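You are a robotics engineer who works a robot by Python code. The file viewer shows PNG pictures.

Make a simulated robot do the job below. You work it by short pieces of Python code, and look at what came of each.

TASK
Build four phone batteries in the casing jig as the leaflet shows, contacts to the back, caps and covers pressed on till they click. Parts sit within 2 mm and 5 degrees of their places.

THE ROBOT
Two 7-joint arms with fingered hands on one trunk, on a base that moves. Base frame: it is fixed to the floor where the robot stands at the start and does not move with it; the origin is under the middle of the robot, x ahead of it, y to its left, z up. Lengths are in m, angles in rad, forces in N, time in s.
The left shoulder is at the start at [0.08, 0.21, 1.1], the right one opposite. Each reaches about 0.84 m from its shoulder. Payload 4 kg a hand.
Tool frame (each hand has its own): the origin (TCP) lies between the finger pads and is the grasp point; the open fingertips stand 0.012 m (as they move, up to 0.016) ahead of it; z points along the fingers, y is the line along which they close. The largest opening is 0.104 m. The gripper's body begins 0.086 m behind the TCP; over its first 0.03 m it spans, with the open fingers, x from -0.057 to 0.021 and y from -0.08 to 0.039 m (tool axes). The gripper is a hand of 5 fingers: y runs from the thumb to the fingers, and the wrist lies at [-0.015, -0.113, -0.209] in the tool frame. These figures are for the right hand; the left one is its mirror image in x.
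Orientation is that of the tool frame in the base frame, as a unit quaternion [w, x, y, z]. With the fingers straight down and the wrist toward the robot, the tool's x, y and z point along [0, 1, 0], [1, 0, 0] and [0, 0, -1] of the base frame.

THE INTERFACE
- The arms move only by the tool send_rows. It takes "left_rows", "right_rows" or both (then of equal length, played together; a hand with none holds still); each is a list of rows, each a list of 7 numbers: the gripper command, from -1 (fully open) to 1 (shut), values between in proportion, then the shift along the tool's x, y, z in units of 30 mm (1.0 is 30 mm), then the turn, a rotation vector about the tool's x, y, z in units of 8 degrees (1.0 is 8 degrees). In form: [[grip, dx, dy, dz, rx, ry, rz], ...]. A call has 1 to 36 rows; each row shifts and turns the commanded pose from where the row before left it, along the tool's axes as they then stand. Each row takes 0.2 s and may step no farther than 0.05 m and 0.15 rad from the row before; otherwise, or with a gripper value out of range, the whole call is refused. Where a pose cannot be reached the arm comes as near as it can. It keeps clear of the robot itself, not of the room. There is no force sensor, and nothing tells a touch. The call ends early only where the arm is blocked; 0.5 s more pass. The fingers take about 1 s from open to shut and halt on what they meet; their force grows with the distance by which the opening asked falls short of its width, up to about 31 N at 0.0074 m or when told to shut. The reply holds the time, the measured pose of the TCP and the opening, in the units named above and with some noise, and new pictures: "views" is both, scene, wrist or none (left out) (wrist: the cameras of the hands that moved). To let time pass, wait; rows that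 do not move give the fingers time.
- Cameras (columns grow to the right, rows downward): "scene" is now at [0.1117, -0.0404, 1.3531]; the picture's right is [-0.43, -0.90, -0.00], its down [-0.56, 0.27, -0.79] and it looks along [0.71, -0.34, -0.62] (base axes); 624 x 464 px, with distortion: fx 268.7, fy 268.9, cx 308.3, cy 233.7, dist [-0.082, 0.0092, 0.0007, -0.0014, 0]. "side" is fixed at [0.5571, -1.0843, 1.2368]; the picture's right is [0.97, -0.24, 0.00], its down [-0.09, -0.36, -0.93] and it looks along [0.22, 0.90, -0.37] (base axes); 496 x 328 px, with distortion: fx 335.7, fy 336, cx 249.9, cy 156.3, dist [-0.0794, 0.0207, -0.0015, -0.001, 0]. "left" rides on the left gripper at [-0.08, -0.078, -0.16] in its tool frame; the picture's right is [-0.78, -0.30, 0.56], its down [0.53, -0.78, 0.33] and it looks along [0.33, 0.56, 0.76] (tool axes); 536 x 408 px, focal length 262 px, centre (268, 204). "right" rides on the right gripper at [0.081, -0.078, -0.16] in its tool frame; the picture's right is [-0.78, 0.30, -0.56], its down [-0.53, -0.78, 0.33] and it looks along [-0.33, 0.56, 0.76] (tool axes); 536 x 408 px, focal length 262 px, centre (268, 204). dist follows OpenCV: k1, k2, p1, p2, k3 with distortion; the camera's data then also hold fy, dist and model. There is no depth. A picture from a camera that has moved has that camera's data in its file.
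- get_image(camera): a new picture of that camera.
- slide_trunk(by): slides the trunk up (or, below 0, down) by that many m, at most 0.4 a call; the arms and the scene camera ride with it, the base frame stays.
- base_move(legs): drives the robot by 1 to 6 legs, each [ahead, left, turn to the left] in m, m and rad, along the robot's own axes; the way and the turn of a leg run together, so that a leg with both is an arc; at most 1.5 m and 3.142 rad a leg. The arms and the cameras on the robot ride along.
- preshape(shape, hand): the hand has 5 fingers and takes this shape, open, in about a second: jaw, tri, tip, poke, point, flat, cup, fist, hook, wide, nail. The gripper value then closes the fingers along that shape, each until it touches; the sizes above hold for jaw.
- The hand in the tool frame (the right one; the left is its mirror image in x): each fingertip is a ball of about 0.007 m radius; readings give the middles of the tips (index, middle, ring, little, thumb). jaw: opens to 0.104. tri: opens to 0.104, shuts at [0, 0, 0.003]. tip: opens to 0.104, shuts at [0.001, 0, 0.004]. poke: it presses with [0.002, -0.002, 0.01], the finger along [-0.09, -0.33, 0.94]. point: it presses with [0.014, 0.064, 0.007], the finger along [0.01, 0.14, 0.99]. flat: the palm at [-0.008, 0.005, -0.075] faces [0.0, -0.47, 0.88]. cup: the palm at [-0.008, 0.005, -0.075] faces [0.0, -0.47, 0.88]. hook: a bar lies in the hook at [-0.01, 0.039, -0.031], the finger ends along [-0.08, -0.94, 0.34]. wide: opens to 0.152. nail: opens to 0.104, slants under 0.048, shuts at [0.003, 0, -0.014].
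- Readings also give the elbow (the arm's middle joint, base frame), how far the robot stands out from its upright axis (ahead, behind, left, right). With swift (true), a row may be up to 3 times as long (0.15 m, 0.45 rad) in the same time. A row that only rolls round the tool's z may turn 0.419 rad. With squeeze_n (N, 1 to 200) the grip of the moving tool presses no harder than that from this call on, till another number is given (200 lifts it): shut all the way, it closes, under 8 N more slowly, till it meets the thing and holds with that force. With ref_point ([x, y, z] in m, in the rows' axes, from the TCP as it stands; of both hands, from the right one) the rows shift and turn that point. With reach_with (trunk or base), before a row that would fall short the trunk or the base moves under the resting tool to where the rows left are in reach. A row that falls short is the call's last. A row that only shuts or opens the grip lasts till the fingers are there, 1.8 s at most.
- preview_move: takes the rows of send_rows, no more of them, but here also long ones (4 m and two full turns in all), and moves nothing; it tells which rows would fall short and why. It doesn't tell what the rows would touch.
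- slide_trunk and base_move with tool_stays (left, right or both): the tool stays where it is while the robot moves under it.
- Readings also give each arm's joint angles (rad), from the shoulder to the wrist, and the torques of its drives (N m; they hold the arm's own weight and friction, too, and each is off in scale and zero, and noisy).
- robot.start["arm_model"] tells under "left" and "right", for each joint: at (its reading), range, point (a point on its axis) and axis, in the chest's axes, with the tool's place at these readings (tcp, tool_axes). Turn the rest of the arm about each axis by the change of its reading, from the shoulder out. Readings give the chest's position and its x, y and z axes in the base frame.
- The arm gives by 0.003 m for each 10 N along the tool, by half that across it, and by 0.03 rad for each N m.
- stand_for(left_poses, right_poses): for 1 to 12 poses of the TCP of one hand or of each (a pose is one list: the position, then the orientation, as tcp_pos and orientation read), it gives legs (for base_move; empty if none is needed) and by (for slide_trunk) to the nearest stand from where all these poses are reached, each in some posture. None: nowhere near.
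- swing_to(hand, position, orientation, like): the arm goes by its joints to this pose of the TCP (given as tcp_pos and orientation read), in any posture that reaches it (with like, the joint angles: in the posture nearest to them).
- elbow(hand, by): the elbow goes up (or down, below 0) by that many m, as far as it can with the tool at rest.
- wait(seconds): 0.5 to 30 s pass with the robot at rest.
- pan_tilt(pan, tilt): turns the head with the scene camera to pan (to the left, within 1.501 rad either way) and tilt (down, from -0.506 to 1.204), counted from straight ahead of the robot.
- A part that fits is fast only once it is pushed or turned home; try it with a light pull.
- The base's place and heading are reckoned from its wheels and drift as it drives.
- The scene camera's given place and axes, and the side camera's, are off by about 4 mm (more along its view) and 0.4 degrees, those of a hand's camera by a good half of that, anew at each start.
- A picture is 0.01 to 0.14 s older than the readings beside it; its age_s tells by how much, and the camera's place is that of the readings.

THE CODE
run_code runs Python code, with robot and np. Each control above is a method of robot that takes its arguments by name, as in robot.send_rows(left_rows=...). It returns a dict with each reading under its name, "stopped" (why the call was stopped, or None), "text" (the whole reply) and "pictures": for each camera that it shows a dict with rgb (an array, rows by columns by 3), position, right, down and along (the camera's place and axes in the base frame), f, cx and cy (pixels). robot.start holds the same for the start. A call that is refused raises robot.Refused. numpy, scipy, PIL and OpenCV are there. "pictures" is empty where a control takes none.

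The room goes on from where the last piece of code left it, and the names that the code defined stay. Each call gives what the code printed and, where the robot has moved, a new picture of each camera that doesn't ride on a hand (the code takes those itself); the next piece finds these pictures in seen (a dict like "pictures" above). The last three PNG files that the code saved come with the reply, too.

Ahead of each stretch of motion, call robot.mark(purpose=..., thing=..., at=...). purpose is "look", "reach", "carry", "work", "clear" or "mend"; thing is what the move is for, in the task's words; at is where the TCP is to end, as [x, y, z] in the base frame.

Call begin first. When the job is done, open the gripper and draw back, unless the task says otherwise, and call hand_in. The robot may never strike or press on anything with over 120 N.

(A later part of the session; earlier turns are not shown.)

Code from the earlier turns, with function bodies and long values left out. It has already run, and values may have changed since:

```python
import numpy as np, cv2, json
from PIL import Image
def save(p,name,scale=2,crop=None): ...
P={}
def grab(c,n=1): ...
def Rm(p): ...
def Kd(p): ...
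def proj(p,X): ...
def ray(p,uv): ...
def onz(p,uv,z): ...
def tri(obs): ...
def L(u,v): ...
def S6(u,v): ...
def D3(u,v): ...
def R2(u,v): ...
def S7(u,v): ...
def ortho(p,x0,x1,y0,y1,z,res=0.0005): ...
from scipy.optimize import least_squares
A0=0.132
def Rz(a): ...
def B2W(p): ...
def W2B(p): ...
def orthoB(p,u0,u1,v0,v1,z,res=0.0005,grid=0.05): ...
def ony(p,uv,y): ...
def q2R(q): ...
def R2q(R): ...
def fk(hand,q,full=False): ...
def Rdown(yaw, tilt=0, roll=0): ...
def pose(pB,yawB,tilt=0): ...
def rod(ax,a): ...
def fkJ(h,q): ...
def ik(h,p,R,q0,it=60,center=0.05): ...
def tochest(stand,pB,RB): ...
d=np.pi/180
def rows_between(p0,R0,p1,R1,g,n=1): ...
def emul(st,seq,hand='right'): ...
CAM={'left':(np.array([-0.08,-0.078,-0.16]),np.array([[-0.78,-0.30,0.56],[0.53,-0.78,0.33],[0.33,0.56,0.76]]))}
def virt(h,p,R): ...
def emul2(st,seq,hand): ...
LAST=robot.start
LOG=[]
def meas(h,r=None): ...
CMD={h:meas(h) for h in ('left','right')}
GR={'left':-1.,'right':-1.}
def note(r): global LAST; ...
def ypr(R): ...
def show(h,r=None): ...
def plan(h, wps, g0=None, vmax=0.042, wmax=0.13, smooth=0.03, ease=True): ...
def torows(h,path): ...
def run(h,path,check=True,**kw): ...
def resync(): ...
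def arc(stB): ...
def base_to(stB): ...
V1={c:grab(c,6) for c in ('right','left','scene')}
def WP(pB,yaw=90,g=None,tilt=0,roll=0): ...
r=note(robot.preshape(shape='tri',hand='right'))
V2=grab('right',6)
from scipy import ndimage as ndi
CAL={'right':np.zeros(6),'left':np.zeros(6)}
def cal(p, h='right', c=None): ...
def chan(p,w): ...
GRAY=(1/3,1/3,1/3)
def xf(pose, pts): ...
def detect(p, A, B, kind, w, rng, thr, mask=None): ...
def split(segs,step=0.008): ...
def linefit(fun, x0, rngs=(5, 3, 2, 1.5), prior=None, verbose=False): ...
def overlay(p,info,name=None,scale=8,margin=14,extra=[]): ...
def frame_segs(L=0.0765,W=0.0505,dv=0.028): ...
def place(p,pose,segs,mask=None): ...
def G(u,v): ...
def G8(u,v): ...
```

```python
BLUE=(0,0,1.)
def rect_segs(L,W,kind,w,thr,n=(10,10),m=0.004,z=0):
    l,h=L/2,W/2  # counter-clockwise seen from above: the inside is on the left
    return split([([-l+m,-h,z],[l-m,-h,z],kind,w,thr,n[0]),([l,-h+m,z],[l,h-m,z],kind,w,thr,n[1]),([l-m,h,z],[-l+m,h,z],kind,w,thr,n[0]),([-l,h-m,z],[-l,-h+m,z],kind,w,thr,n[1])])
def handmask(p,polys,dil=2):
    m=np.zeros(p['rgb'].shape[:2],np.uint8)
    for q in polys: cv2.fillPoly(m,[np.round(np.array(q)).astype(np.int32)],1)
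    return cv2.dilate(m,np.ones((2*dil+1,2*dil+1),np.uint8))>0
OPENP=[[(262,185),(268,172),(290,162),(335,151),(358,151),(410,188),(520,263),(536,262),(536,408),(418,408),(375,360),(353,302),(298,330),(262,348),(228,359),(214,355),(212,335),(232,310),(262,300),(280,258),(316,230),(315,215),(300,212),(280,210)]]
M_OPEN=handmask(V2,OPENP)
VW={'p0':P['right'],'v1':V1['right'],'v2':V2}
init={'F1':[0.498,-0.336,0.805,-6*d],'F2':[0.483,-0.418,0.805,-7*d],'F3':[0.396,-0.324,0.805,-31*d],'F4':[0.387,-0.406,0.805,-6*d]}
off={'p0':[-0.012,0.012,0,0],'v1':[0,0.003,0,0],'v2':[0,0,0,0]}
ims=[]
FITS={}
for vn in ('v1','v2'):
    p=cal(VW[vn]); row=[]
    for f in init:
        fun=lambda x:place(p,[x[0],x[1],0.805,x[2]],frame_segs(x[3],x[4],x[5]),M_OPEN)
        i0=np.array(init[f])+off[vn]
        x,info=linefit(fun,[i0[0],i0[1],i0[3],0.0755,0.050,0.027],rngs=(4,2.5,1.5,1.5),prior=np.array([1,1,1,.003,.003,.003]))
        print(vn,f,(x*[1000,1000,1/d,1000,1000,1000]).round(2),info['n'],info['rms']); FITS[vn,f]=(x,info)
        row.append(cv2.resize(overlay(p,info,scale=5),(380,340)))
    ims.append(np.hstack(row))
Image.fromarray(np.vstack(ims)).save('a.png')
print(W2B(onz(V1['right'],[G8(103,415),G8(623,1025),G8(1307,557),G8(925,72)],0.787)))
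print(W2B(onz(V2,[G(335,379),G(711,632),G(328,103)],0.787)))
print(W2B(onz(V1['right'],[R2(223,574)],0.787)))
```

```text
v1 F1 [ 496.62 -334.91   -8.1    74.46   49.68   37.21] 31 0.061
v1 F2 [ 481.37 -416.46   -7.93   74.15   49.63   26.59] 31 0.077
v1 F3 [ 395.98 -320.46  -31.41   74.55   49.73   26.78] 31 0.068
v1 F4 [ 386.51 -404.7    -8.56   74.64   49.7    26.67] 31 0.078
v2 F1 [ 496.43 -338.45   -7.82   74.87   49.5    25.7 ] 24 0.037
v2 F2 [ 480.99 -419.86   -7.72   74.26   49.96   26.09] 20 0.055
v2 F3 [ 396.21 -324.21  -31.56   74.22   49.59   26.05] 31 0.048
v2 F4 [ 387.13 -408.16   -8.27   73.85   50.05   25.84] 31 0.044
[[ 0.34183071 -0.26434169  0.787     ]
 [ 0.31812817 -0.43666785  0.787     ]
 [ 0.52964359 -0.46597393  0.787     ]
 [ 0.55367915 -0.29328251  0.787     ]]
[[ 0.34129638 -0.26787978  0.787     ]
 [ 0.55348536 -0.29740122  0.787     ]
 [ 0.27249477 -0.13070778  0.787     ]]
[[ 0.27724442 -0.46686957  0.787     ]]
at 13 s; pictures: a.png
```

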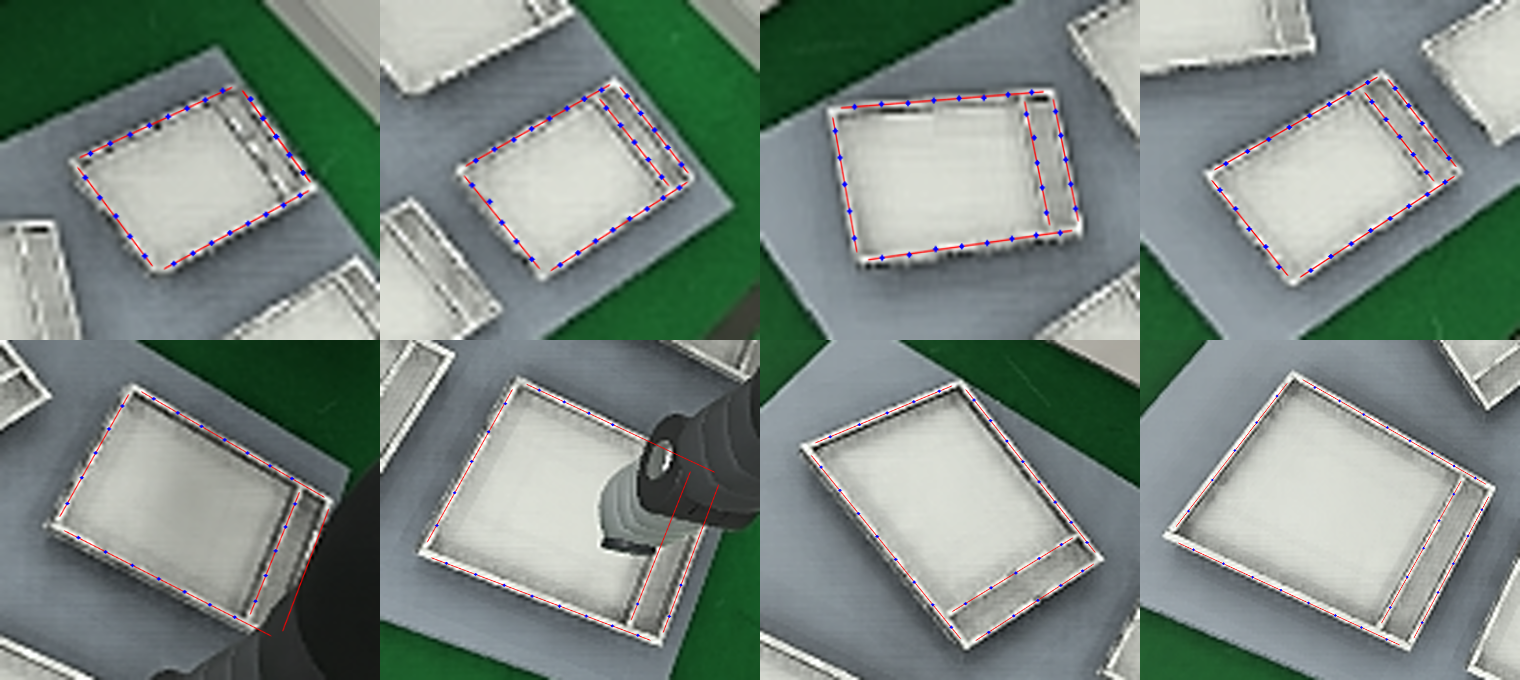

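```python
def tips_overlay(p,h,name,crop=(190,150,340,375),scale=6,r=None,rad=0.007):
    r=r or LAST; pc=cal(p,h); M=Rm(p); Rt=M.T@CAM[h][1]; tcp=p['position']-Rt@CAM[h][0]
    x0,y0,x1,y1=crop; im=cv2.resize(p['rgb'][y0:y1,x0:x1],None,fx=scale,fy=scale,interpolation=cv2.INTER_CUBIC)
    for t in r[h+'_fingertips']:
        X=tcp+Rt@np.array(t); v=X-pc['position']; v/=np.linalg.norm(v); a=np.cross(v,[0,0,1.]); a/=np.linalg.norm(a); b=np.cross(v,a)
        c=proj(pc,[X+rad*(np.cos(s)*a+np.sin(s)*b) for s in np.linspace(0,6.283,40)])
        cv2.polylines(im,[np.round(((c-[x0,y0]+.5)*scale-.5)*16).astype(np.int32)],True,(255,0,0),1,cv2.LINE_AA,4)
    if name: Image.fromarray(im).save(name)
    return im
CAM['right']=(np.array([0.0805,-0.078,-0.160]),CAM['right'][1])
for r_,p_ in ((LAST,V2),):
    pp,RR=meas('right',r_); print(RR.T@(p_['position']-pp), Rm(p_)@RR)
a=tips_overlay(V2,'right',None,(255,160,315,220),12); b=tips_overlay(V2,'right',None,(200,305,260,365),12)
Image.fromarray(np.hstack([a,b])).save('a.png')
sd=grab('side',6); save(sd,'b.png',9,(340,110,450,240))
```

```text
[ 0.08046166 -0.07687314 -0.16105906] [[-0.77687082  0.29478301 -0.55635593]
 [-0.53347743 -0.77754848  0.33288918]
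 [-0.33445861  0.55543338  0.76125476]]
at 13 s; pictures: a.png, b.png
```

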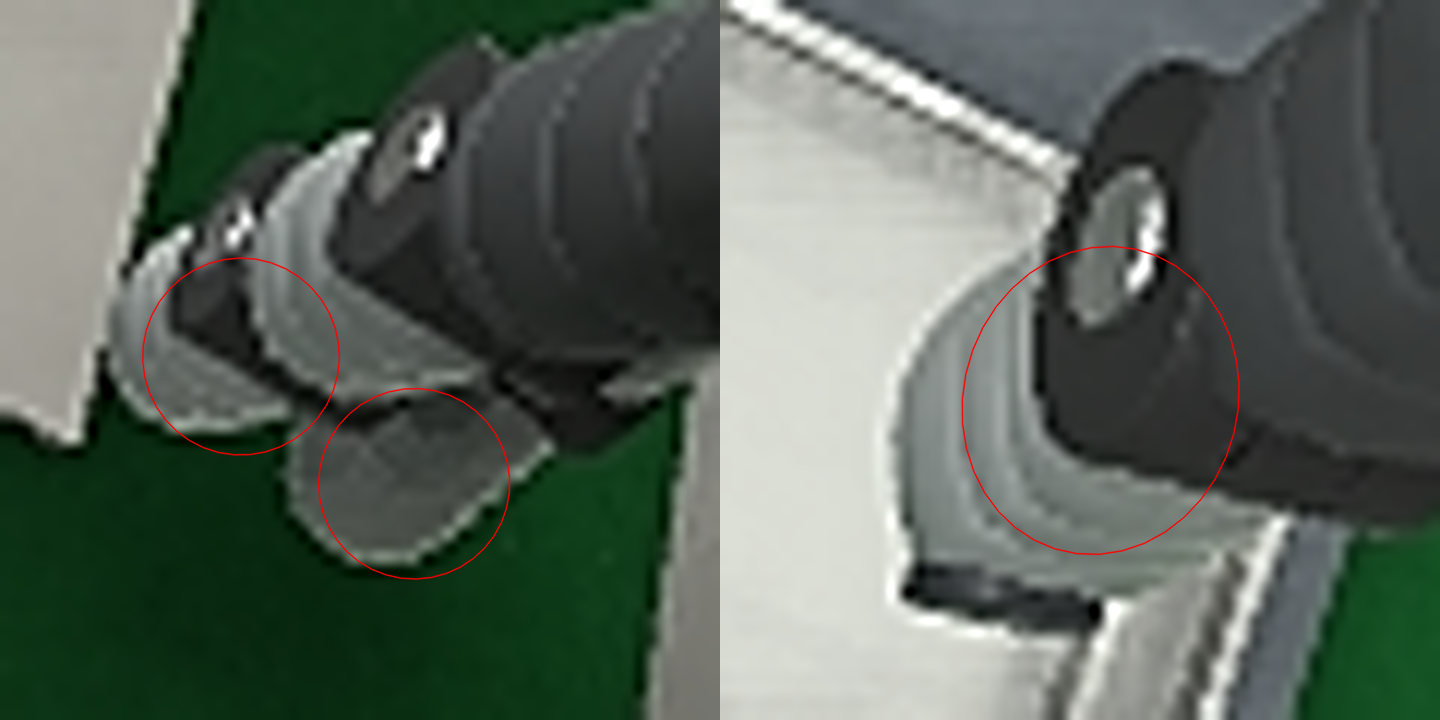

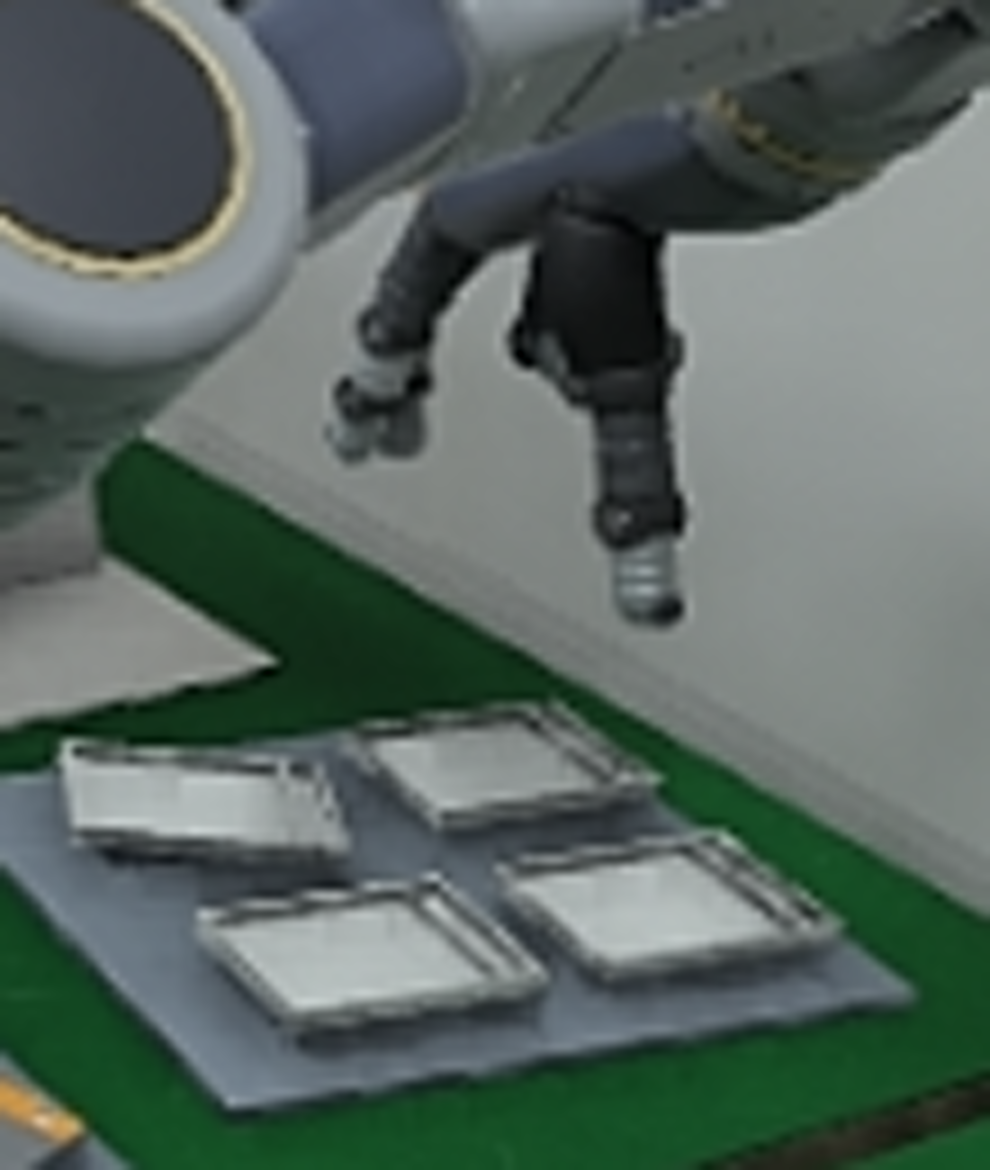

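```python
for k in CAL: CAL[k]=np.zeros(6)
VIEWS={}; OBS=[]; PAR={}; PRI={}
def addview(name,p,h='right',sp=0.0005,sr=0.05*d):
    q={k:v for k,v in p.items() if not k.startswith('_')}; VIEWS[name]=dict(p=q,h=h)
    for i in range(6): PAR[name,i]=0.; PRI[name,i]=(0.,sp if i<3 else sr)
def vcam(name,par=None):
    par=par or PAR; V=VIEWS[name]; h=V['h']
    q=cal(V['p'],h,np.array([par['cal'+h,i] for i in range(6)])); e=np.array([par[name,i] for i in range(6)])
    q['position']=q['position']+e[:3]; M=Rm(q)@cv2.Rodrigues(e[3:])[0].T; q['right'],q['down'],q['along']=M; return q
for h in ('left','right'):
    for i in range(6): PAR['cal'+h,i]=0.; PRI['cal'+h,i]=(0.,0.0027 if i<3 else 0.25*d)
def setp(k,v,s=None): PAR[k]=v; PRI[k]=(v,s or 1.)
GEO={}
def geo_frame(name):
    return lambda P_:([P_[name,'u'],P_[name,'v'],P_['Fz'],P_[name,'a']],frame_segs(P_['FL'],P_['FW'],P_['Fd']))
def geo_rect(name):
    return lambda P_:([P_[name,'u'],P_[name,'v'],P_['Tz'],P_[name,'a']],rect_segs(P_[name,'L'],P_[name,'W'],'+',BLUE,8))
for f in init:
    x=FITS['v2',f][0]; setp((f,'u'),x[0]); setp((f,'v'),x[1]+0.001); setp((f,'a'),x[2]); GEO[f]=geo_frame(f)
setp('Fz',0.805); setp('FL',0.0743); setp('FW',0.0497); setp('Fd',0.0262); setp('Tz',0.787)
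for n_,v_ in (('TF',(0.436,-0.367,-7.9*d,0.2138,0.1745)),('TC',(0.1855,-0.300,0,0.178,0.338))):
    for k,v in zip('uvaLW',v_): setp((n_,k),v)
    GEO[n_]=geo_rect(n_)
def observe(vn,on,mask=None,rngs=(4,2.5,1.5),show_=False):
    p=vcam(vn); p['rgb']=VIEWS[vn]['p']['rgb']; pose,segs=GEO[on](PAR)
    fun=lambda x:place(p,x,segs,mask)
    x,info=linefit(fun,pose,rngs=rngs,prior=np.array([.004,.004,.002,.02]))
    global OBS
    OBS=[o for o in OBS if not(o['v']==vn and o['o']==on)]
    if info['n']>=3:
        good=[j for j in range(info['n']) if abs(info['r'][j])<1.0]
        OBS.append(dict(v=vn,o=on,i=np.array([info['ob'][j][0] for j in good]),Q=np.array([info['ob'][j][1][0] for j in good])))
    print(vn,on,info['n'],info['N'],info['rms'],((x-pose)*[1e3,1e3,1e3,1/d]).round(2))
    return p,info
TIPOBS=[]
def BA(verbose=True,fixed=()):
    used=set(o['v'] for o in OBS)
    keys=[k for k in PAR if k not in fixed and not(isinstance(k,tuple) and k[0] in VIEWS and k[0] not in used)]
    x0=np.array([PAR[k] for k in keys]); mu=np.array([PRI[k][0] for k in keys]); sg=np.array([PRI[k][1] for k in keys])
    def res(x,detail=False):
        par=dict(PAR); par.update(zip(keys,x)); cams={v:vcam(v,par) for v in used}; W={}; out=[]
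        for o in OBS:
            if o['o'] not in W:
                pose,segs=GEO[o['o']](par); W[o['o']]=(xf(pose,[s[0] for s in segs]),xf(pose,[s[1] for s in segs]))
            A,B=W[o['o']]; a=proj(cams[o['v']],A[o['i']]); b=proj(cams[o['v']],B[o['i']]); t=b-a; t/=np.linalg.norm(t,axis=1,keepdims=True)
            r=(o['Q']-a)[:,0]*t[:,1]-(o['Q']-a)[:,1]*t[:,0]; 
            if detail: print(o['v'],o['o'],len(r),r.std().round(2),end='; ')
            r=r/0.3; out.append(np.sign(r)*np.sqrt(2*(np.sqrt(1+r*r)-1)))
        for h,tp,uv,s in TIPOBS:
            c=cal(virt(h,np.zeros(3),np.eye(3)),h,np.array([par['cal'+h,i] for i in range(6)])); e=proj(c,tp)[0]-uv; out.append(e/s)
            if detail: print('tip',e.round(2),end='; ')
        out.append((x-mu)/sg); return np.concatenate(out)
    s=least_squares(res,x0,x_scale='jac',max_nfev=12); PAR.update(zip(keys,s.x))
    SD=dict(zip(keys,np.sqrt(np.diag(np.linalg.inv(s.jac.T@s.jac)))))
    for h in CAL: CAL[h]=np.array([PAR['cal'+h,i] for i in range(6)])
    if verbose:
        res(s.x,True); print()
        for h in CAL: print('cal',h,(CAL[h]*[1e3,1e3,1e3,1/d,1/d,1/d]).round(2),(np.array([SD.get(('cal'+h,i),0) for i in range(6)])*[1e3,1e3,1e3,1/d,1/d,1/d]).round(2))
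        for v in VIEWS:
            if v in used: print(v,(np.array([PAR[v,i] for i in range(6)])*[1e3,1e3,1e3,1/d,1/d,1/d]).round(2))
        print({k:(round(PAR[k]*(1/d if (isinstance(k,tuple) and k[1]=='a') else 1e3),2),round(SD[k]*1e3,2)) for k in keys if not(isinstance(k,tuple) and isinstance(k[1],int))})
    return SD
addview('v1',V1['right']); addview('v2',V2)
TIPOBS+=[('right',[0.008,0.0583,0.0033],np.array([271.7,187.5]),1.0),('right',[-0.0093,0.0586,0.0042],np.array([286.5,198.8]),1.0)]
ims=[]
for vn in ('v1','v2'):
    for on in ('F1','F2','F3','F4','TF','TC'):
        p,info=observe(vn,on,M_OPEN)
SD=BA()
```

```text
v1 F1 31 31 0.076 [-0.07  2.4   0.55 -0.19]
v1 F2 31 31 0.1 [ 0.59  2.4  -0.17 -0.21]
v1 F3 31 31 0.092 [-0.8   2.2   1.87  0.18]
v1 F4 31 31 0.064 [-0.93  2.27  1.42 -0.24]
v1 TF 40 40 0.097 [-0.35  1.96 -0.48  0.06]
v1 TC 15 40 0.035 [1.87 1.56 0.05 0.57]
v2 F1 24 31 0.042 [ 0.04 -0.61 -0.93  0.  ]
v2 F2 20 31 0.134 [-0.22 -1.07  0.57 -0.09]
v2 F3 31 31 0.046 [ 0.02 -0.79 -0.47 -0.  ]
v2 F4 31 31 0.162 [-0.45 -1.06  1.08  0.  ]
v2 TF 28 40 0.046 [-1.06 -1.36  0.66 -0.02]
v2 TC 9 40 0.051 [ 0.99  0.07 -0.07  0.71]
v1 F1 31 0.13; v1 F2 31 0.19; v1 F3 31 0.17; v1 F4 31 0.15; v1 TF 40 0.16; v1 TC 15 0.06; v2 F1 24 0.12; v2 F2 20 0.12; v2 F3 31 0.08; v2 F4 27 0.19; v2 TF 28 0.08; v2 TC 9 0.26; tip [0.06 0.32]; tip [0.09 0.11]; 
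cal right [-2.98  1.34  0.6  -0.05  0.01  0.16] [0.98 0.9  1.2  0.16 0.11 0.17]
cal left [0. 0. 0. 0. 0. 0.] [2.7  2.7  2.7  0.25 0.25 0.25]
v1 [ 0.1  -0.06  0.04  0.02  0.    0.  ]
v2 [-0.1   0.06 -0.04  0.   -0.01 -0.01]
{('F1', 'u'): (np.float64(500.15), np.float64(1.08)), ('F1', 'v'): (np.float64(-336.83), np.float64(1.02)), ('F1', 'a'): (np.float64(-8.06), np.float64(5.59)), ('F2', 'u'): (np.float64(484.69), np.float64(1.15)), ('F2', 'v'): (np.float64(-418.93), np.float64(0.91)), ('F2', 'a'): (np.float64(-7.99), np.float64(4.88)), ('F3', 'u'): (np.float64(399.45), np.float64(0.86)), ('F3', 'v'): (np.float64(-322.18), np.float64(0.87)), ('F3', 'a'): (np.float64(-31.7), np.float64(4.86)), ('F4', 'u'): (np.float64(389.81), np.float64(0.95)), ('F4', 'v'): (np.float64(-406.83), np.float64(0.76)), ('F4', 'a'): (np.float64(-8.49), np.float64(4.55)), 'Fz': (np.float64(802.3), np.float64(1.78)), 'FL': (np.float64(74.85), np.float64(0.26)), 'FW': (np.float64(50.18), np.float64(0.19)), 'Fd': (np.float64(26.36), np.float64(0.12)), 'Tz': (np.float64(787.21), np.float64(1.72)), ('TF', 'u'): (np.float64(437.78), np.float64(0.96)), ('TF', 'v'): (np.float64(-367.43), np.float64(0.85)), ('TF', 'a'): (np.float64(-8.06), np.float64(3.95)), ('TF', 'L'): (np.float64(213.68), np.float64(0.66)), ('TF', 'W'): (np.float64(174.23), np.float64(0.53)), ('TC', 'u'): (np.float64(194.2), np.float64(447.17)), ('TC', 'v'): (np.float64(-299.36), np.float64(3.97)), ('TC', 'a'): (np.float64(0.49), np.float64(4.12)), ('TC', 'L'): (np.float64(169.21), np.float64(894.37)), ('TC', 'W'): (np.float64(339.49), np.float64(1.22))}
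at 13 s; pictures: none, as the robot has not moved
```

```python
def gw(w): return float(1-2*w/0.104)
def over(pose,loc,z,yawoff=90):
    p=np.array([pose[0],pose[1],0])+Rz(pose[3])@[loc[0],loc[1],0]; p[2]=z; return p,pose[3]/d+yawoff
def camtcp(p,h='right'):
    M=Rm(p); U,_,Vt=np.linalg.svd(M); M=U@Vt; Rt=M.T@CAM[h][1]; return p['position']-Rt@CAM[h][0],Rt
U,_,Vt=np.linalg.svd(CAM['right'][1]); CAM['right']=(CAM['right'][0],U@Vt)
U,_,Vt=np.linalg.svd(CAM['left'][1]); CAM['left']=(np.array([-0.0805,-0.078,-0.16]),U@Vt)
def look(h='right',n=4):
    p=grab(h,n); t,R=camtcp(p,h); pm,Rr=meas(h); pc,Rc=CMD[h]
    print('cam tcp',W2B(t).round(4),ypr(R).round(2),'minus read',((t-pm)@Rz(A0)*1e3).round(2),'minus cmd',((t-pc)@Rz(A0)*1e3).round(2),'tips',LAST[h+'_fingertips'][:2],LAST[h+'_fingertips'][4])
    return p
pose=GEO['F1'](PAR)[0]; pB,yw=over(pose,(-0.005,0),0.835)
run('right',plan('right',[WP(pB,yw,gw(0.064))],vmax=0.03))
V3=look(); tips_overlay(V3,'right','a.png',(170,160,350,350),7)
```

```text
right t 14.2 B [ 0.496  -0.3357  0.8342] ypr [82.09  0.11  0.  ] w 0.066 err mm [ 0.8  0.4 -0.8] rot [0.02 0.11 0.15] q [0.688, 1.124, -0.904, 0.531, 1.44, -1.428, -1.534] chest z 1.1985
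cam tcp [ 0.4965 -0.3356  0.8334] [82.12  0.03  0.07] minus read [ 0.47  0.09 -0.84] minus cmd [ 1.3   0.51 -1.64] tips [[0.0086, 0.0401, 0.0039], [-0.0083, 0.0394, 0.0036]] [-0.0006, -0.0377, 0.0033]
at 14 s; pictures: scene, side, a.png
```

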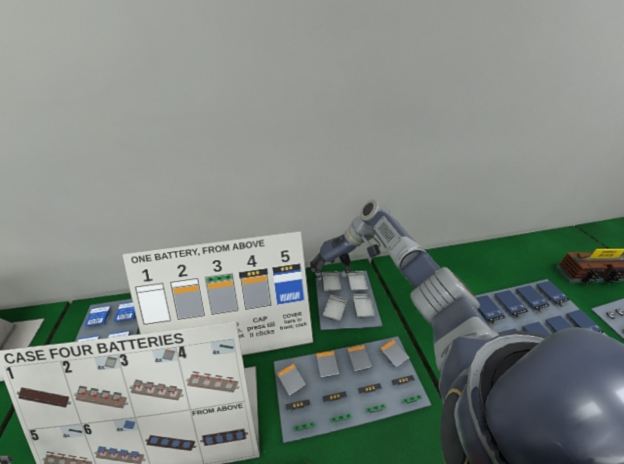

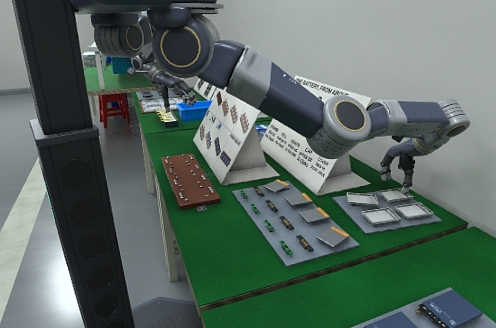

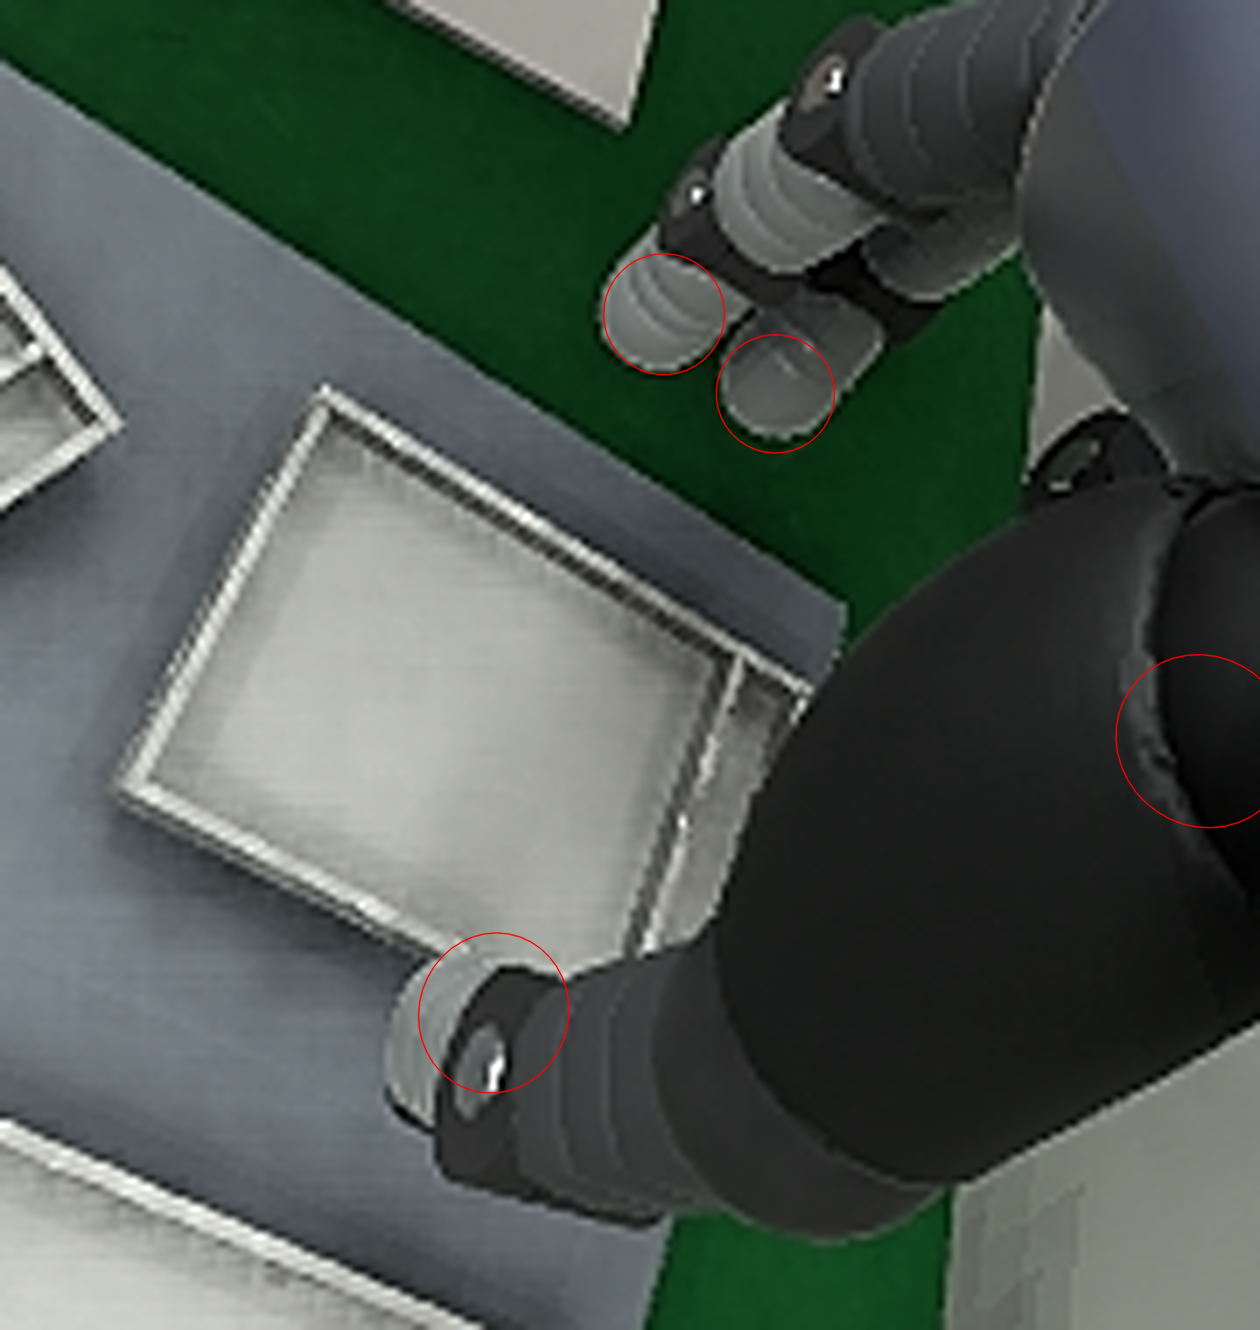

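```python
def hmask(h='right',r=None,pad=0.0):
    r=r or LAST; tips=np.array(r[h+'_fingertips']); sx=1 if h=='right' else -1
    c=cal(virt(h,np.zeros(3),np.eye(3)),h); m=np.zeros((408,536),np.uint8)
    def ball(X,rad):
        X=np.array(X,float); v=X-c['position']; v/=np.linalg.norm(v); a=np.cross(v,[0,0,1.]); a/=np.linalg.norm(a); b=np.cross(v,a)
        return proj(c,[X+(rad+pad)*(np.cos(s)*a+np.sin(s)*b) for s in np.linspace(0,6.283,20)])
    def caps(*bs): cv2.fillConvexPoly(m,cv2.convexHull(np.round(np.vstack(bs)).astype(np.int32)),1)
    for t in tips[:2]:
        mid=np.array([t[0],0.3*t[1]+0.041,-0.022]); caps(ball(t,0.009),ball(mid,0.0105)); caps(ball(mid,0.0105),ball([t[0],0.04,-0.06],0.012))
    t=tips[4]+[0,-0.0015,0]; mid=np.array([0.003*sx,0.8*t[1]-0.011,-0.022]); caps(ball(t,0.0105),ball(mid,0.0125)); caps(ball(mid,0.0125),ball([0.003*sx,0.25*t[1]-0.031,-0.055],0.014))
    poly=np.array([(314,228),(313,185),(335,149),(358,149),(410,186),(520,261),(536,260),(536,408),(416,408),(373,360),(351,304),(300,332),(275,320),(269,288),(277,260),(293,239)])
    if h=='left': poly=np.c_[535-poly[:,0],poly[:,1]]
    cv2.fillPoly(m,[poly.astype(np.int32)],1); return m>0
M3=hmask()
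im=V3['rgb'].copy(); e=M3^ndi.binary_erosion(M3); im[e]=(255,0,0); save(im,'a.png',3,(100,100,450,408))
addview('v3',V3)
for on in ('F1','F2','F3','F4','TF'): p,info=observe('v3',on,M3)
SD=BA()
```

```text
v3 F1 17 31 0.07 [ 0.44 -1.23 -1.43 -0.07]
v3 F2 19 31 0.048 [ 0.14 -0.64 -1.06 -0.22]
v3 F3 31 31 0.085 [ 0.81 -1.35 -1.54 -0.03]
v3 F4 20 31 0.057 [ 1.3  -0.37 -2.74 -0.08]
v3 TF 14 40 0.025 [ 0.63 -1.23 -1.03 -0.1 ]
v1 F1 31 0.15; v1 F2 31 0.22; v1 F3 31 0.2; v1 F4 31 0.16; v1 TF 40 0.2; v1 TC 15 0.05; v2 F1 24 0.18; v2 F2 20 0.14; v2 F3 31 0.16; v2 F4 27 0.32; v2 TF 28 0.07; v2 TC 9 0.27; v3 F1 17 0.1; v3 F2 19 0.21; v3 F3 31 0.13; v3 F4 20 0.26; v3 TF 14 0.15; tip [-0.03  0.21]; tip [0.05 0.01]; 
cal right [-3.18  2.03  0.62 -0.18 -0.06  0.19] [0.88 0.81 1.18 0.14 0.09 0.16]
cal left [0. 0. 0. 0. 0. 0.] [2.7  2.7  2.7  0.25 0.25 0.25]
v1 [ 0.06 -0.12  0.2   0.   -0.03  0.  ]
v2 [ 0.32 -0.15 -0.98 -0.03  0.01 -0.  ]
v3 [-0.38  0.27  0.78 -0.    0.01 -0.01]
{('F1', 'u'): (np.float64(501.43), np.float64(0.9)), ('F1', 'v'): (np.float64(-336.79), np.float64(0.89)), ('F1', 'a'): (np.float64(-8.09), np.float64(4.75)), ('F2', 'u'): (np.float64(485.72), np.float64(1.01)), ('F2', 'v'): (np.float64(-419.23), np.float64(0.82)), ('F2', 'a'): (np.float64(-8.16), np.float64(4.16)), ('F3', 'u'): (np.float64(400.06), np.float64(0.74)), ('F3', 'v'): (np.float64(-322.02), np.float64(0.73)), ('F3', 'a'): (np.float64(-31.76), np.float64(4.09)), ('F4', 'u'): (np.float64(390.52), np.float64(0.87)), ('F4', 'v'): (np.float64(-406.8), np.float64(0.68)), ('F4', 'a'): (np.float64(-8.41), np.float64(4.06)), 'Fz': (np.float64(799.29), np.float64(1.48)), 'FL': (np.float64(75.54), np.float64(0.2)), 'FW': (np.float64(50.57), np.float64(0.14)), 'Fd': (np.float64(26.61), np.float64(0.09)), 'Tz': (np.float64(785.49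), np.float64(1.46)), ('TF', 'u'): (np.float64(438.38), np.float64(0.84)), ('TF', 'v'): (np.float64(-367.71), np.float64(0.75)), ('TF', 'a'): (np.float64(-8.14), np.float64(3.66)), ('TF', 'L'): (np.float64(214.42), np.float64(0.53)), ('TF', 'W'): (np.float64(174.58), np.float64(0.43)), ('TC', 'u'): (np.float64(196.89), np.float64(447.16)), ('TC', 'v'): (np.float64(-299.4), np.float64(2.92)), ('TC', 'a'): (np.float64(0.36), np.float64(3.82)), ('TC', 'L'): (np.float64(164.35), np.float64(894.34)), ('TC', 'W'): (np.float64(339.82), np.float64(0.98))}
at 14 s; pictures: a.png
```

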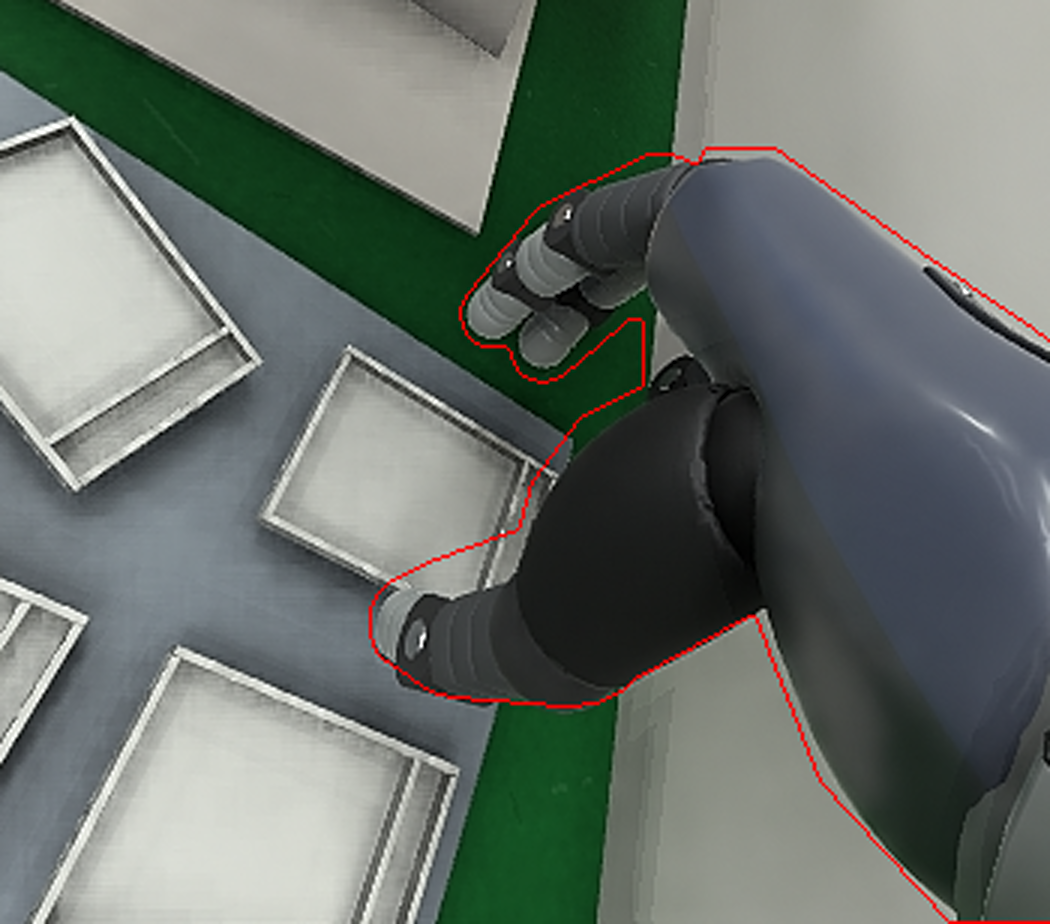

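```python
def frame_segs(L=0.0752,W=0.0504,dv=0.0265,t=0.0019,td=0.0012):
    l,w=L/2,W/2; m=0.003; S=[]
    for sgn,k in ((1,'+'),(-1,'-')):
        lo,wo=l+sgn*t/2,w+sgn*t/2
        S+=[([-l+m,-wo,0],[l-m,-wo,0],k,GRAY,7,8),([lo,-w+m,0],[lo,w-m,0],k,GRAY,7,5),([l-m,wo,0],[-l+m,wo,0],k,GRAY,7,8),([-lo,w-m,0],[-lo,-w+m,0],k,GRAY,7,5)]
    S+=[([dv,-w+m,0],[dv,w-m,0],'r',GRAY,8,5)]
    return split(S)
setp('Ft',0.0019)
def geo_frame(name):
    return lambda P_:([P_[name,'u'],P_[name,'v'],P_['Fz'],P_[name,'a']],frame_segs(P_['FL'],P_['FW'],P_['Fd'],P_['Ft']))
for f in init: GEO[f]=geo_frame(f)
def fuse(p,h='right',r=None):
    t,R=camtcp(p,h); pm,Rr=meas(h,r); q={k:v for k,v in p.items() if not k.startswith('_')}
    Rf=R@cv2.Rodrigues(0.4*cv2.Rodrigues(R.T@Rr)[0])[0]
    q.update(virt(h,(t+pm)/2,Rf)); return q
def look(h='right',n=4,quiet=False):
    p=grab(h,n); t,R=camtcp(p,h); pm,Rr=meas(h); pc,Rc=CMD[h]
    if not quiet: print('cam tcp',W2B(t).round(4),ypr(R).round(2),'minus read',((t-pm)@Rz(A0)*1e3).round(2),'minus cmd',((t-pc)@Rz(A0)*1e3).round(2),'tips',LAST[h+'_fingertips'][:2],LAST[h+'_fingertips'][4])
    q=fuse(p,h); q['mask']=hmask(h); q['cmd']=(pc.copy(),Rc.copy()); q['tips']=np.array(LAST[h+'_fingertips']); q['h']=h; return q
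for r_ in LOG: print(r_['time'],r_['right_tcp_pos'])
byt={r_['time']:r_ for r_ in LOG}
VIEWS['v1']['p']=fuse(V1['right'],'right',byt[8.9]); VIEWS['v2']['p']=fuse(V2,'right',byt[12.9]); VIEWS['v3']['p']=fuse(V3,'right',byt[14.2])
OBS=[o for o in OBS if o['o'][0]=='T']
ims=[]
for vn,mk in (('v2',M_OPEN),('v3',M3)):
    for on in ('F1','F2','F3','F4'):
        p,info=observe(vn,on,mk,rngs=(2.5,1.5,1.2,1.0))
        if vn=='v3' and on in('F1','F3'): ims.append(cv2.resize(overlay(p,info,scale=8),(800,800)))
Image.fromarray(np.hstack(ims)).save('a.png')
SD=BA()
```

```text
1.8 [0.3737, -0.4843, 1.1753]
5.6 [0.3735, -0.4824, 1.1754]
8.9 [0.9615, -0.6121, 1.1774]
12.0 [1.0906, -0.4311, 0.8988]
12.9 [1.0906, -0.4312, 0.8988]
14.2 [1.1229, -0.4025, 0.8342]
v2 F1 43 57 0.107 [ 0.78  0.42 -2.49  0.06]
v2 F2 39 57 0.08 [ 0.6  -0.28 -1.56  0.12]
v2 F3 57 57 0.115 [ 0.05  0.24 -1.66 -0.01]
v2 F4 57 57 0.067 [-0.1  -0.34 -1.62 -0.14]
v3 F1 33 57 0.099 [ 0.05  0.15 -0.18 -0.14]
v3 F2 35 57 0.115 [-0.03 -0.54  0.17 -0.08]
v3 F3 57 57 0.19 [-0.43  0.46  0.28 -0.15]
v3 F4 32 57 0.074 [-0.75 -0.35  0.24 -0.31]
v1 TF 40 0.14; v1 TC 15 0.06; v2 TF 28 0.06; v2 TC 9 0.26; v3 TF 14 0.03; v2 F1 43 0.09; v2 F2 39 0.11; v2 F3 57 0.12; v2 F4 57 0.08; v3 F1 33 0.08; v3 F2 35 0.15; v3 F3 57 0.14; v3 F4 32 0.17; tip [0.07 0.36]; tip [0.08 0.15]; 
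cal right [-2.44  1.41  0.88 -0.1   0.15  0.16] [0.88 0.81 1.18 0.13 0.09 0.16]
cal left [0. 0. 0. 0. 0. 0.] [2.7  2.7  2.7  0.25 0.25 0.25]
v1 [ 0.13 -0.06  0.09  0.   -0.01 -0.  ]
v2 [ 0.06 -0.18 -0.25 -0.01  0.02 -0.06]
v3 [-0.19  0.23  0.16  0.   -0.02  0.06]
{('F1', 'u'): (np.float64(500.51), np.float64(0.95)), ('F1', 'v'): (np.float64(-337.34), np.float64(0.92)), ('F1', 'a'): (np.float64(-8.06), np.float64(4.27)), ('F2', 'u'): (np.float64(484.98), np.float64(1.05)), ('F2', 'v'): (np.float64(-419.56), np.float64(0.82)), ('F2', 'a'): (np.float64(-8.17), np.float64(3.87)), ('F3', 'u'): (np.float64(399.71), np.float64(0.75)), ('F3', 'v'): (np.float64(-322.51), np.float64(0.79)), ('F3', 'a'): (np.float64(-31.82), np.float64(3.81)), ('F4', 'u'): (np.float64(389.97), np.float64(0.87)), ('F4', 'v'): (np.float64(-407.19), np.float64(0.7)), ('F4', 'a'): (np.float64(-8.65), np.float64(3.79)), 'Fz': (np.float64(800.83), np.float64(1.59)), 'FL': (np.float64(74.88), np.float64(0.28)), 'FW': (np.float64(50.0), np.float64(0.19)), 'Fd': (np.float64(26.5), np.float64(0.12)), 'Tz': (np.float64(786.24), np.float64(1.49)), ('TF', 'u'): (np.float64(438.18), np.float64(0.85)), ('TF', 'v'): (np.float64(-368.07), np.float64(0.75)), ('TF', 'a'): (np.float64(-8.14), np.float64(3.66)), ('TF', 'L'): (np.float64(214.05), np.float64(0.56)), ('TF', 'W'): (np.float64(174.38), np.float64(0.46)), ('TC', 'u'): (np.float64(195.88), np.float64(447.17)), ('TC', 'v'): (np.float64(-299.69), np.float64(3.16)), ('TC', 'a'): (np.float64(0.39), np.float64(3.8)), ('TC', 'L'): (np.float64(166.52), np.float64(894.35)), ('TC', 'W'): (np.float64(339.1), np.float64(1.03)), 'Ft': (np.float64(1.81), np.float64(0.03))}
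at 14 s; pictures: a.png
```

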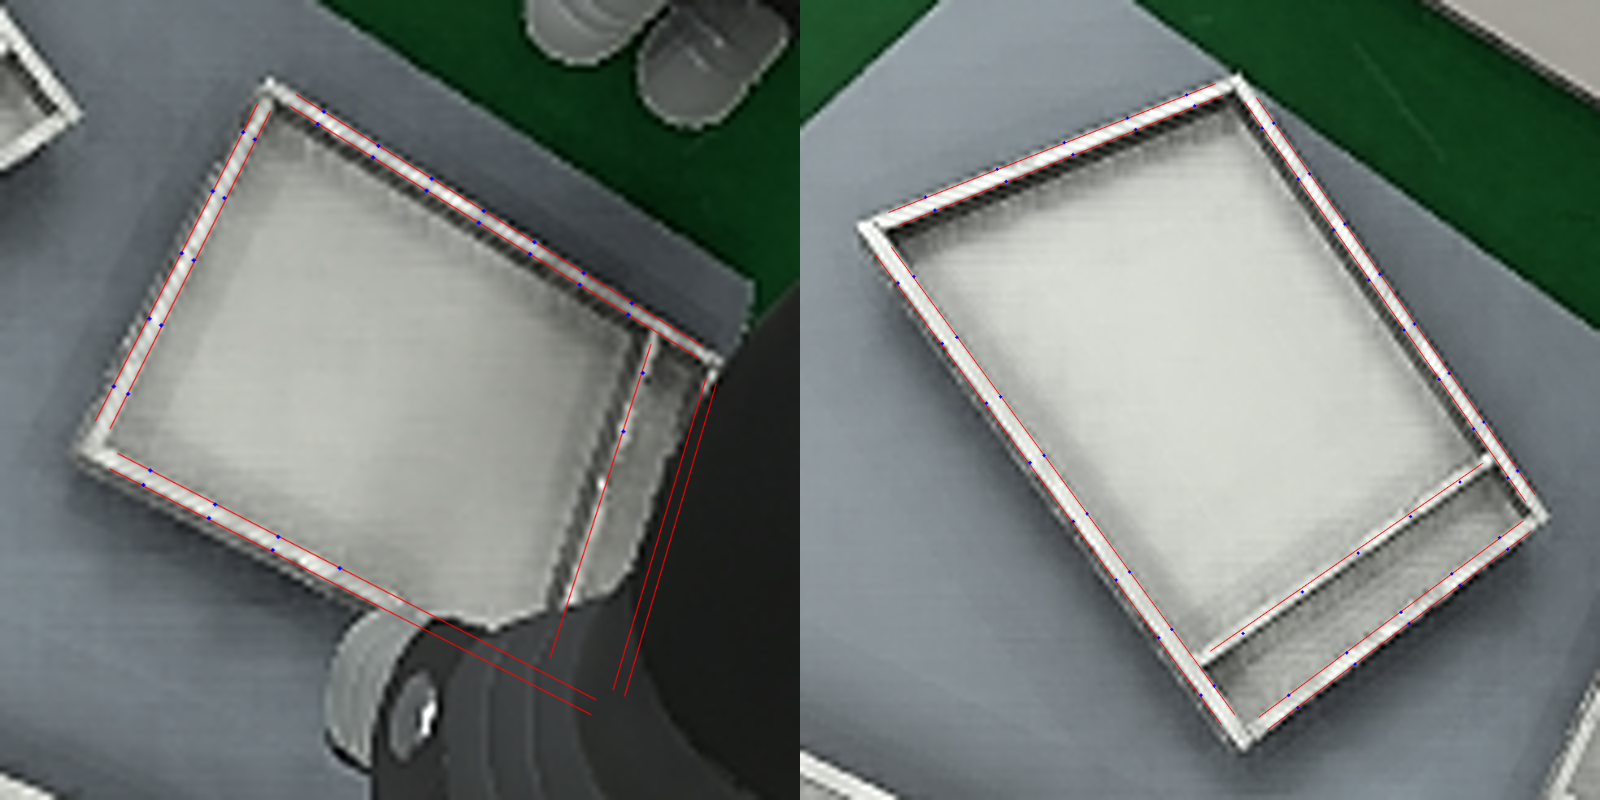

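```python
def vtcp(p,h='right',c=None):
    # tool pose that belongs to a calibrated camera
    c=CAL[h] if c is None else c
    M=cv2.Rodrigues(np.array(c[3:6],float))[0]@Rm(p); Rt=M.T@CAM[h][1]; return p['position']-Rt@(CAM[h][0]+c[:3]),Rt
def corrected(h,cur,pW,R,g=None,cmd=None):
    # command that brings the tool from its estimated pose cur to (pW,R)
    pc,Rc=cmd or CMD[h]; return (pc+(np.array(pW)-cur[0]),R@cur[1].T@Rc,g)
def grip(h,g,sq=None,n=1):
    kw={} if sq is None else dict(squeeze_n=sq)
    r=note(robot.send_rows(**{h+'_rows':[[float(g),0,0,0,0,0,0]]*n},views='none',**kw)); GR[h]=g; show(h); return r
cur=vtcp(vcam('v3')); print(W2B(cur[0]),ypr(cur[1]))
pose=GEO['F1'](PAR)[0]; pB,yw=over(pose,(-0.005,0),PAR['Fz']+0.0037); w=WP(pB,yw)
run('right',plan('right',[corrected('right',cur,w[0],w[1])],vmax=0.015))
V4=look()
grip('right',1,8)
V5=look()
a=tips_overlay(V4,'right',None,(170,160,330,340),5); b=tips_overlay(V5,'right',None,(170,160,330,340),5)
Image.fromarray(np.hstack([a,b])).save('a.png')
```

```text
[ 0.49609139 -0.33532155  0.83396657] [82.16405117  0.04614613  0.04132603]
right t 15.2 B [ 0.4967 -0.3366  0.8046] ypr [81.52  0.11  0.  ] w 0.0617 err mm [ 2.   0.8 -1. ] rot [-0.02  0.17 -0.2 ] q [0.668, 1.112, -0.944, 0.452, 1.485, -1.374, -1.593] chest z 1.1969
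cam tcp [ 0.497  -0.338   0.8043] [81.59  0.19  0.08] minus read [ 0.32 -1.38 -0.28] minus cmd [ 2.37 -0.54 -1.25] tips [[0.0093, 0.0387, 0.0039], [-0.0081, 0.0392, 0.0036]] [-0.0006, -0.04, 0.0036]
right t 16.3 B [ 0.495  -0.3365  0.8057] ypr [81.63  0.11  0.  ] w 0.0482 err mm [0.3 1.  0.1] rot [-0.02  0.17 -0.09] q [0.668, 1.112, -0.944, 0.454, 1.485, -1.375, -1.592] chest z 1.1969
cam tcp [ 0.4968 -0.3374  0.8058] [81.67  0.12 -0.01] minus read [ 1.78 -0.89  0.14] minus cmd [2.13 0.07 0.27] tips [[0.0092, 0.0307, 0.0037], [-0.0095, 0.0308, 0.004]] [-0.0004, -0.0323, 0.0024]
at 16 s; pictures: scene, side, a.png
```

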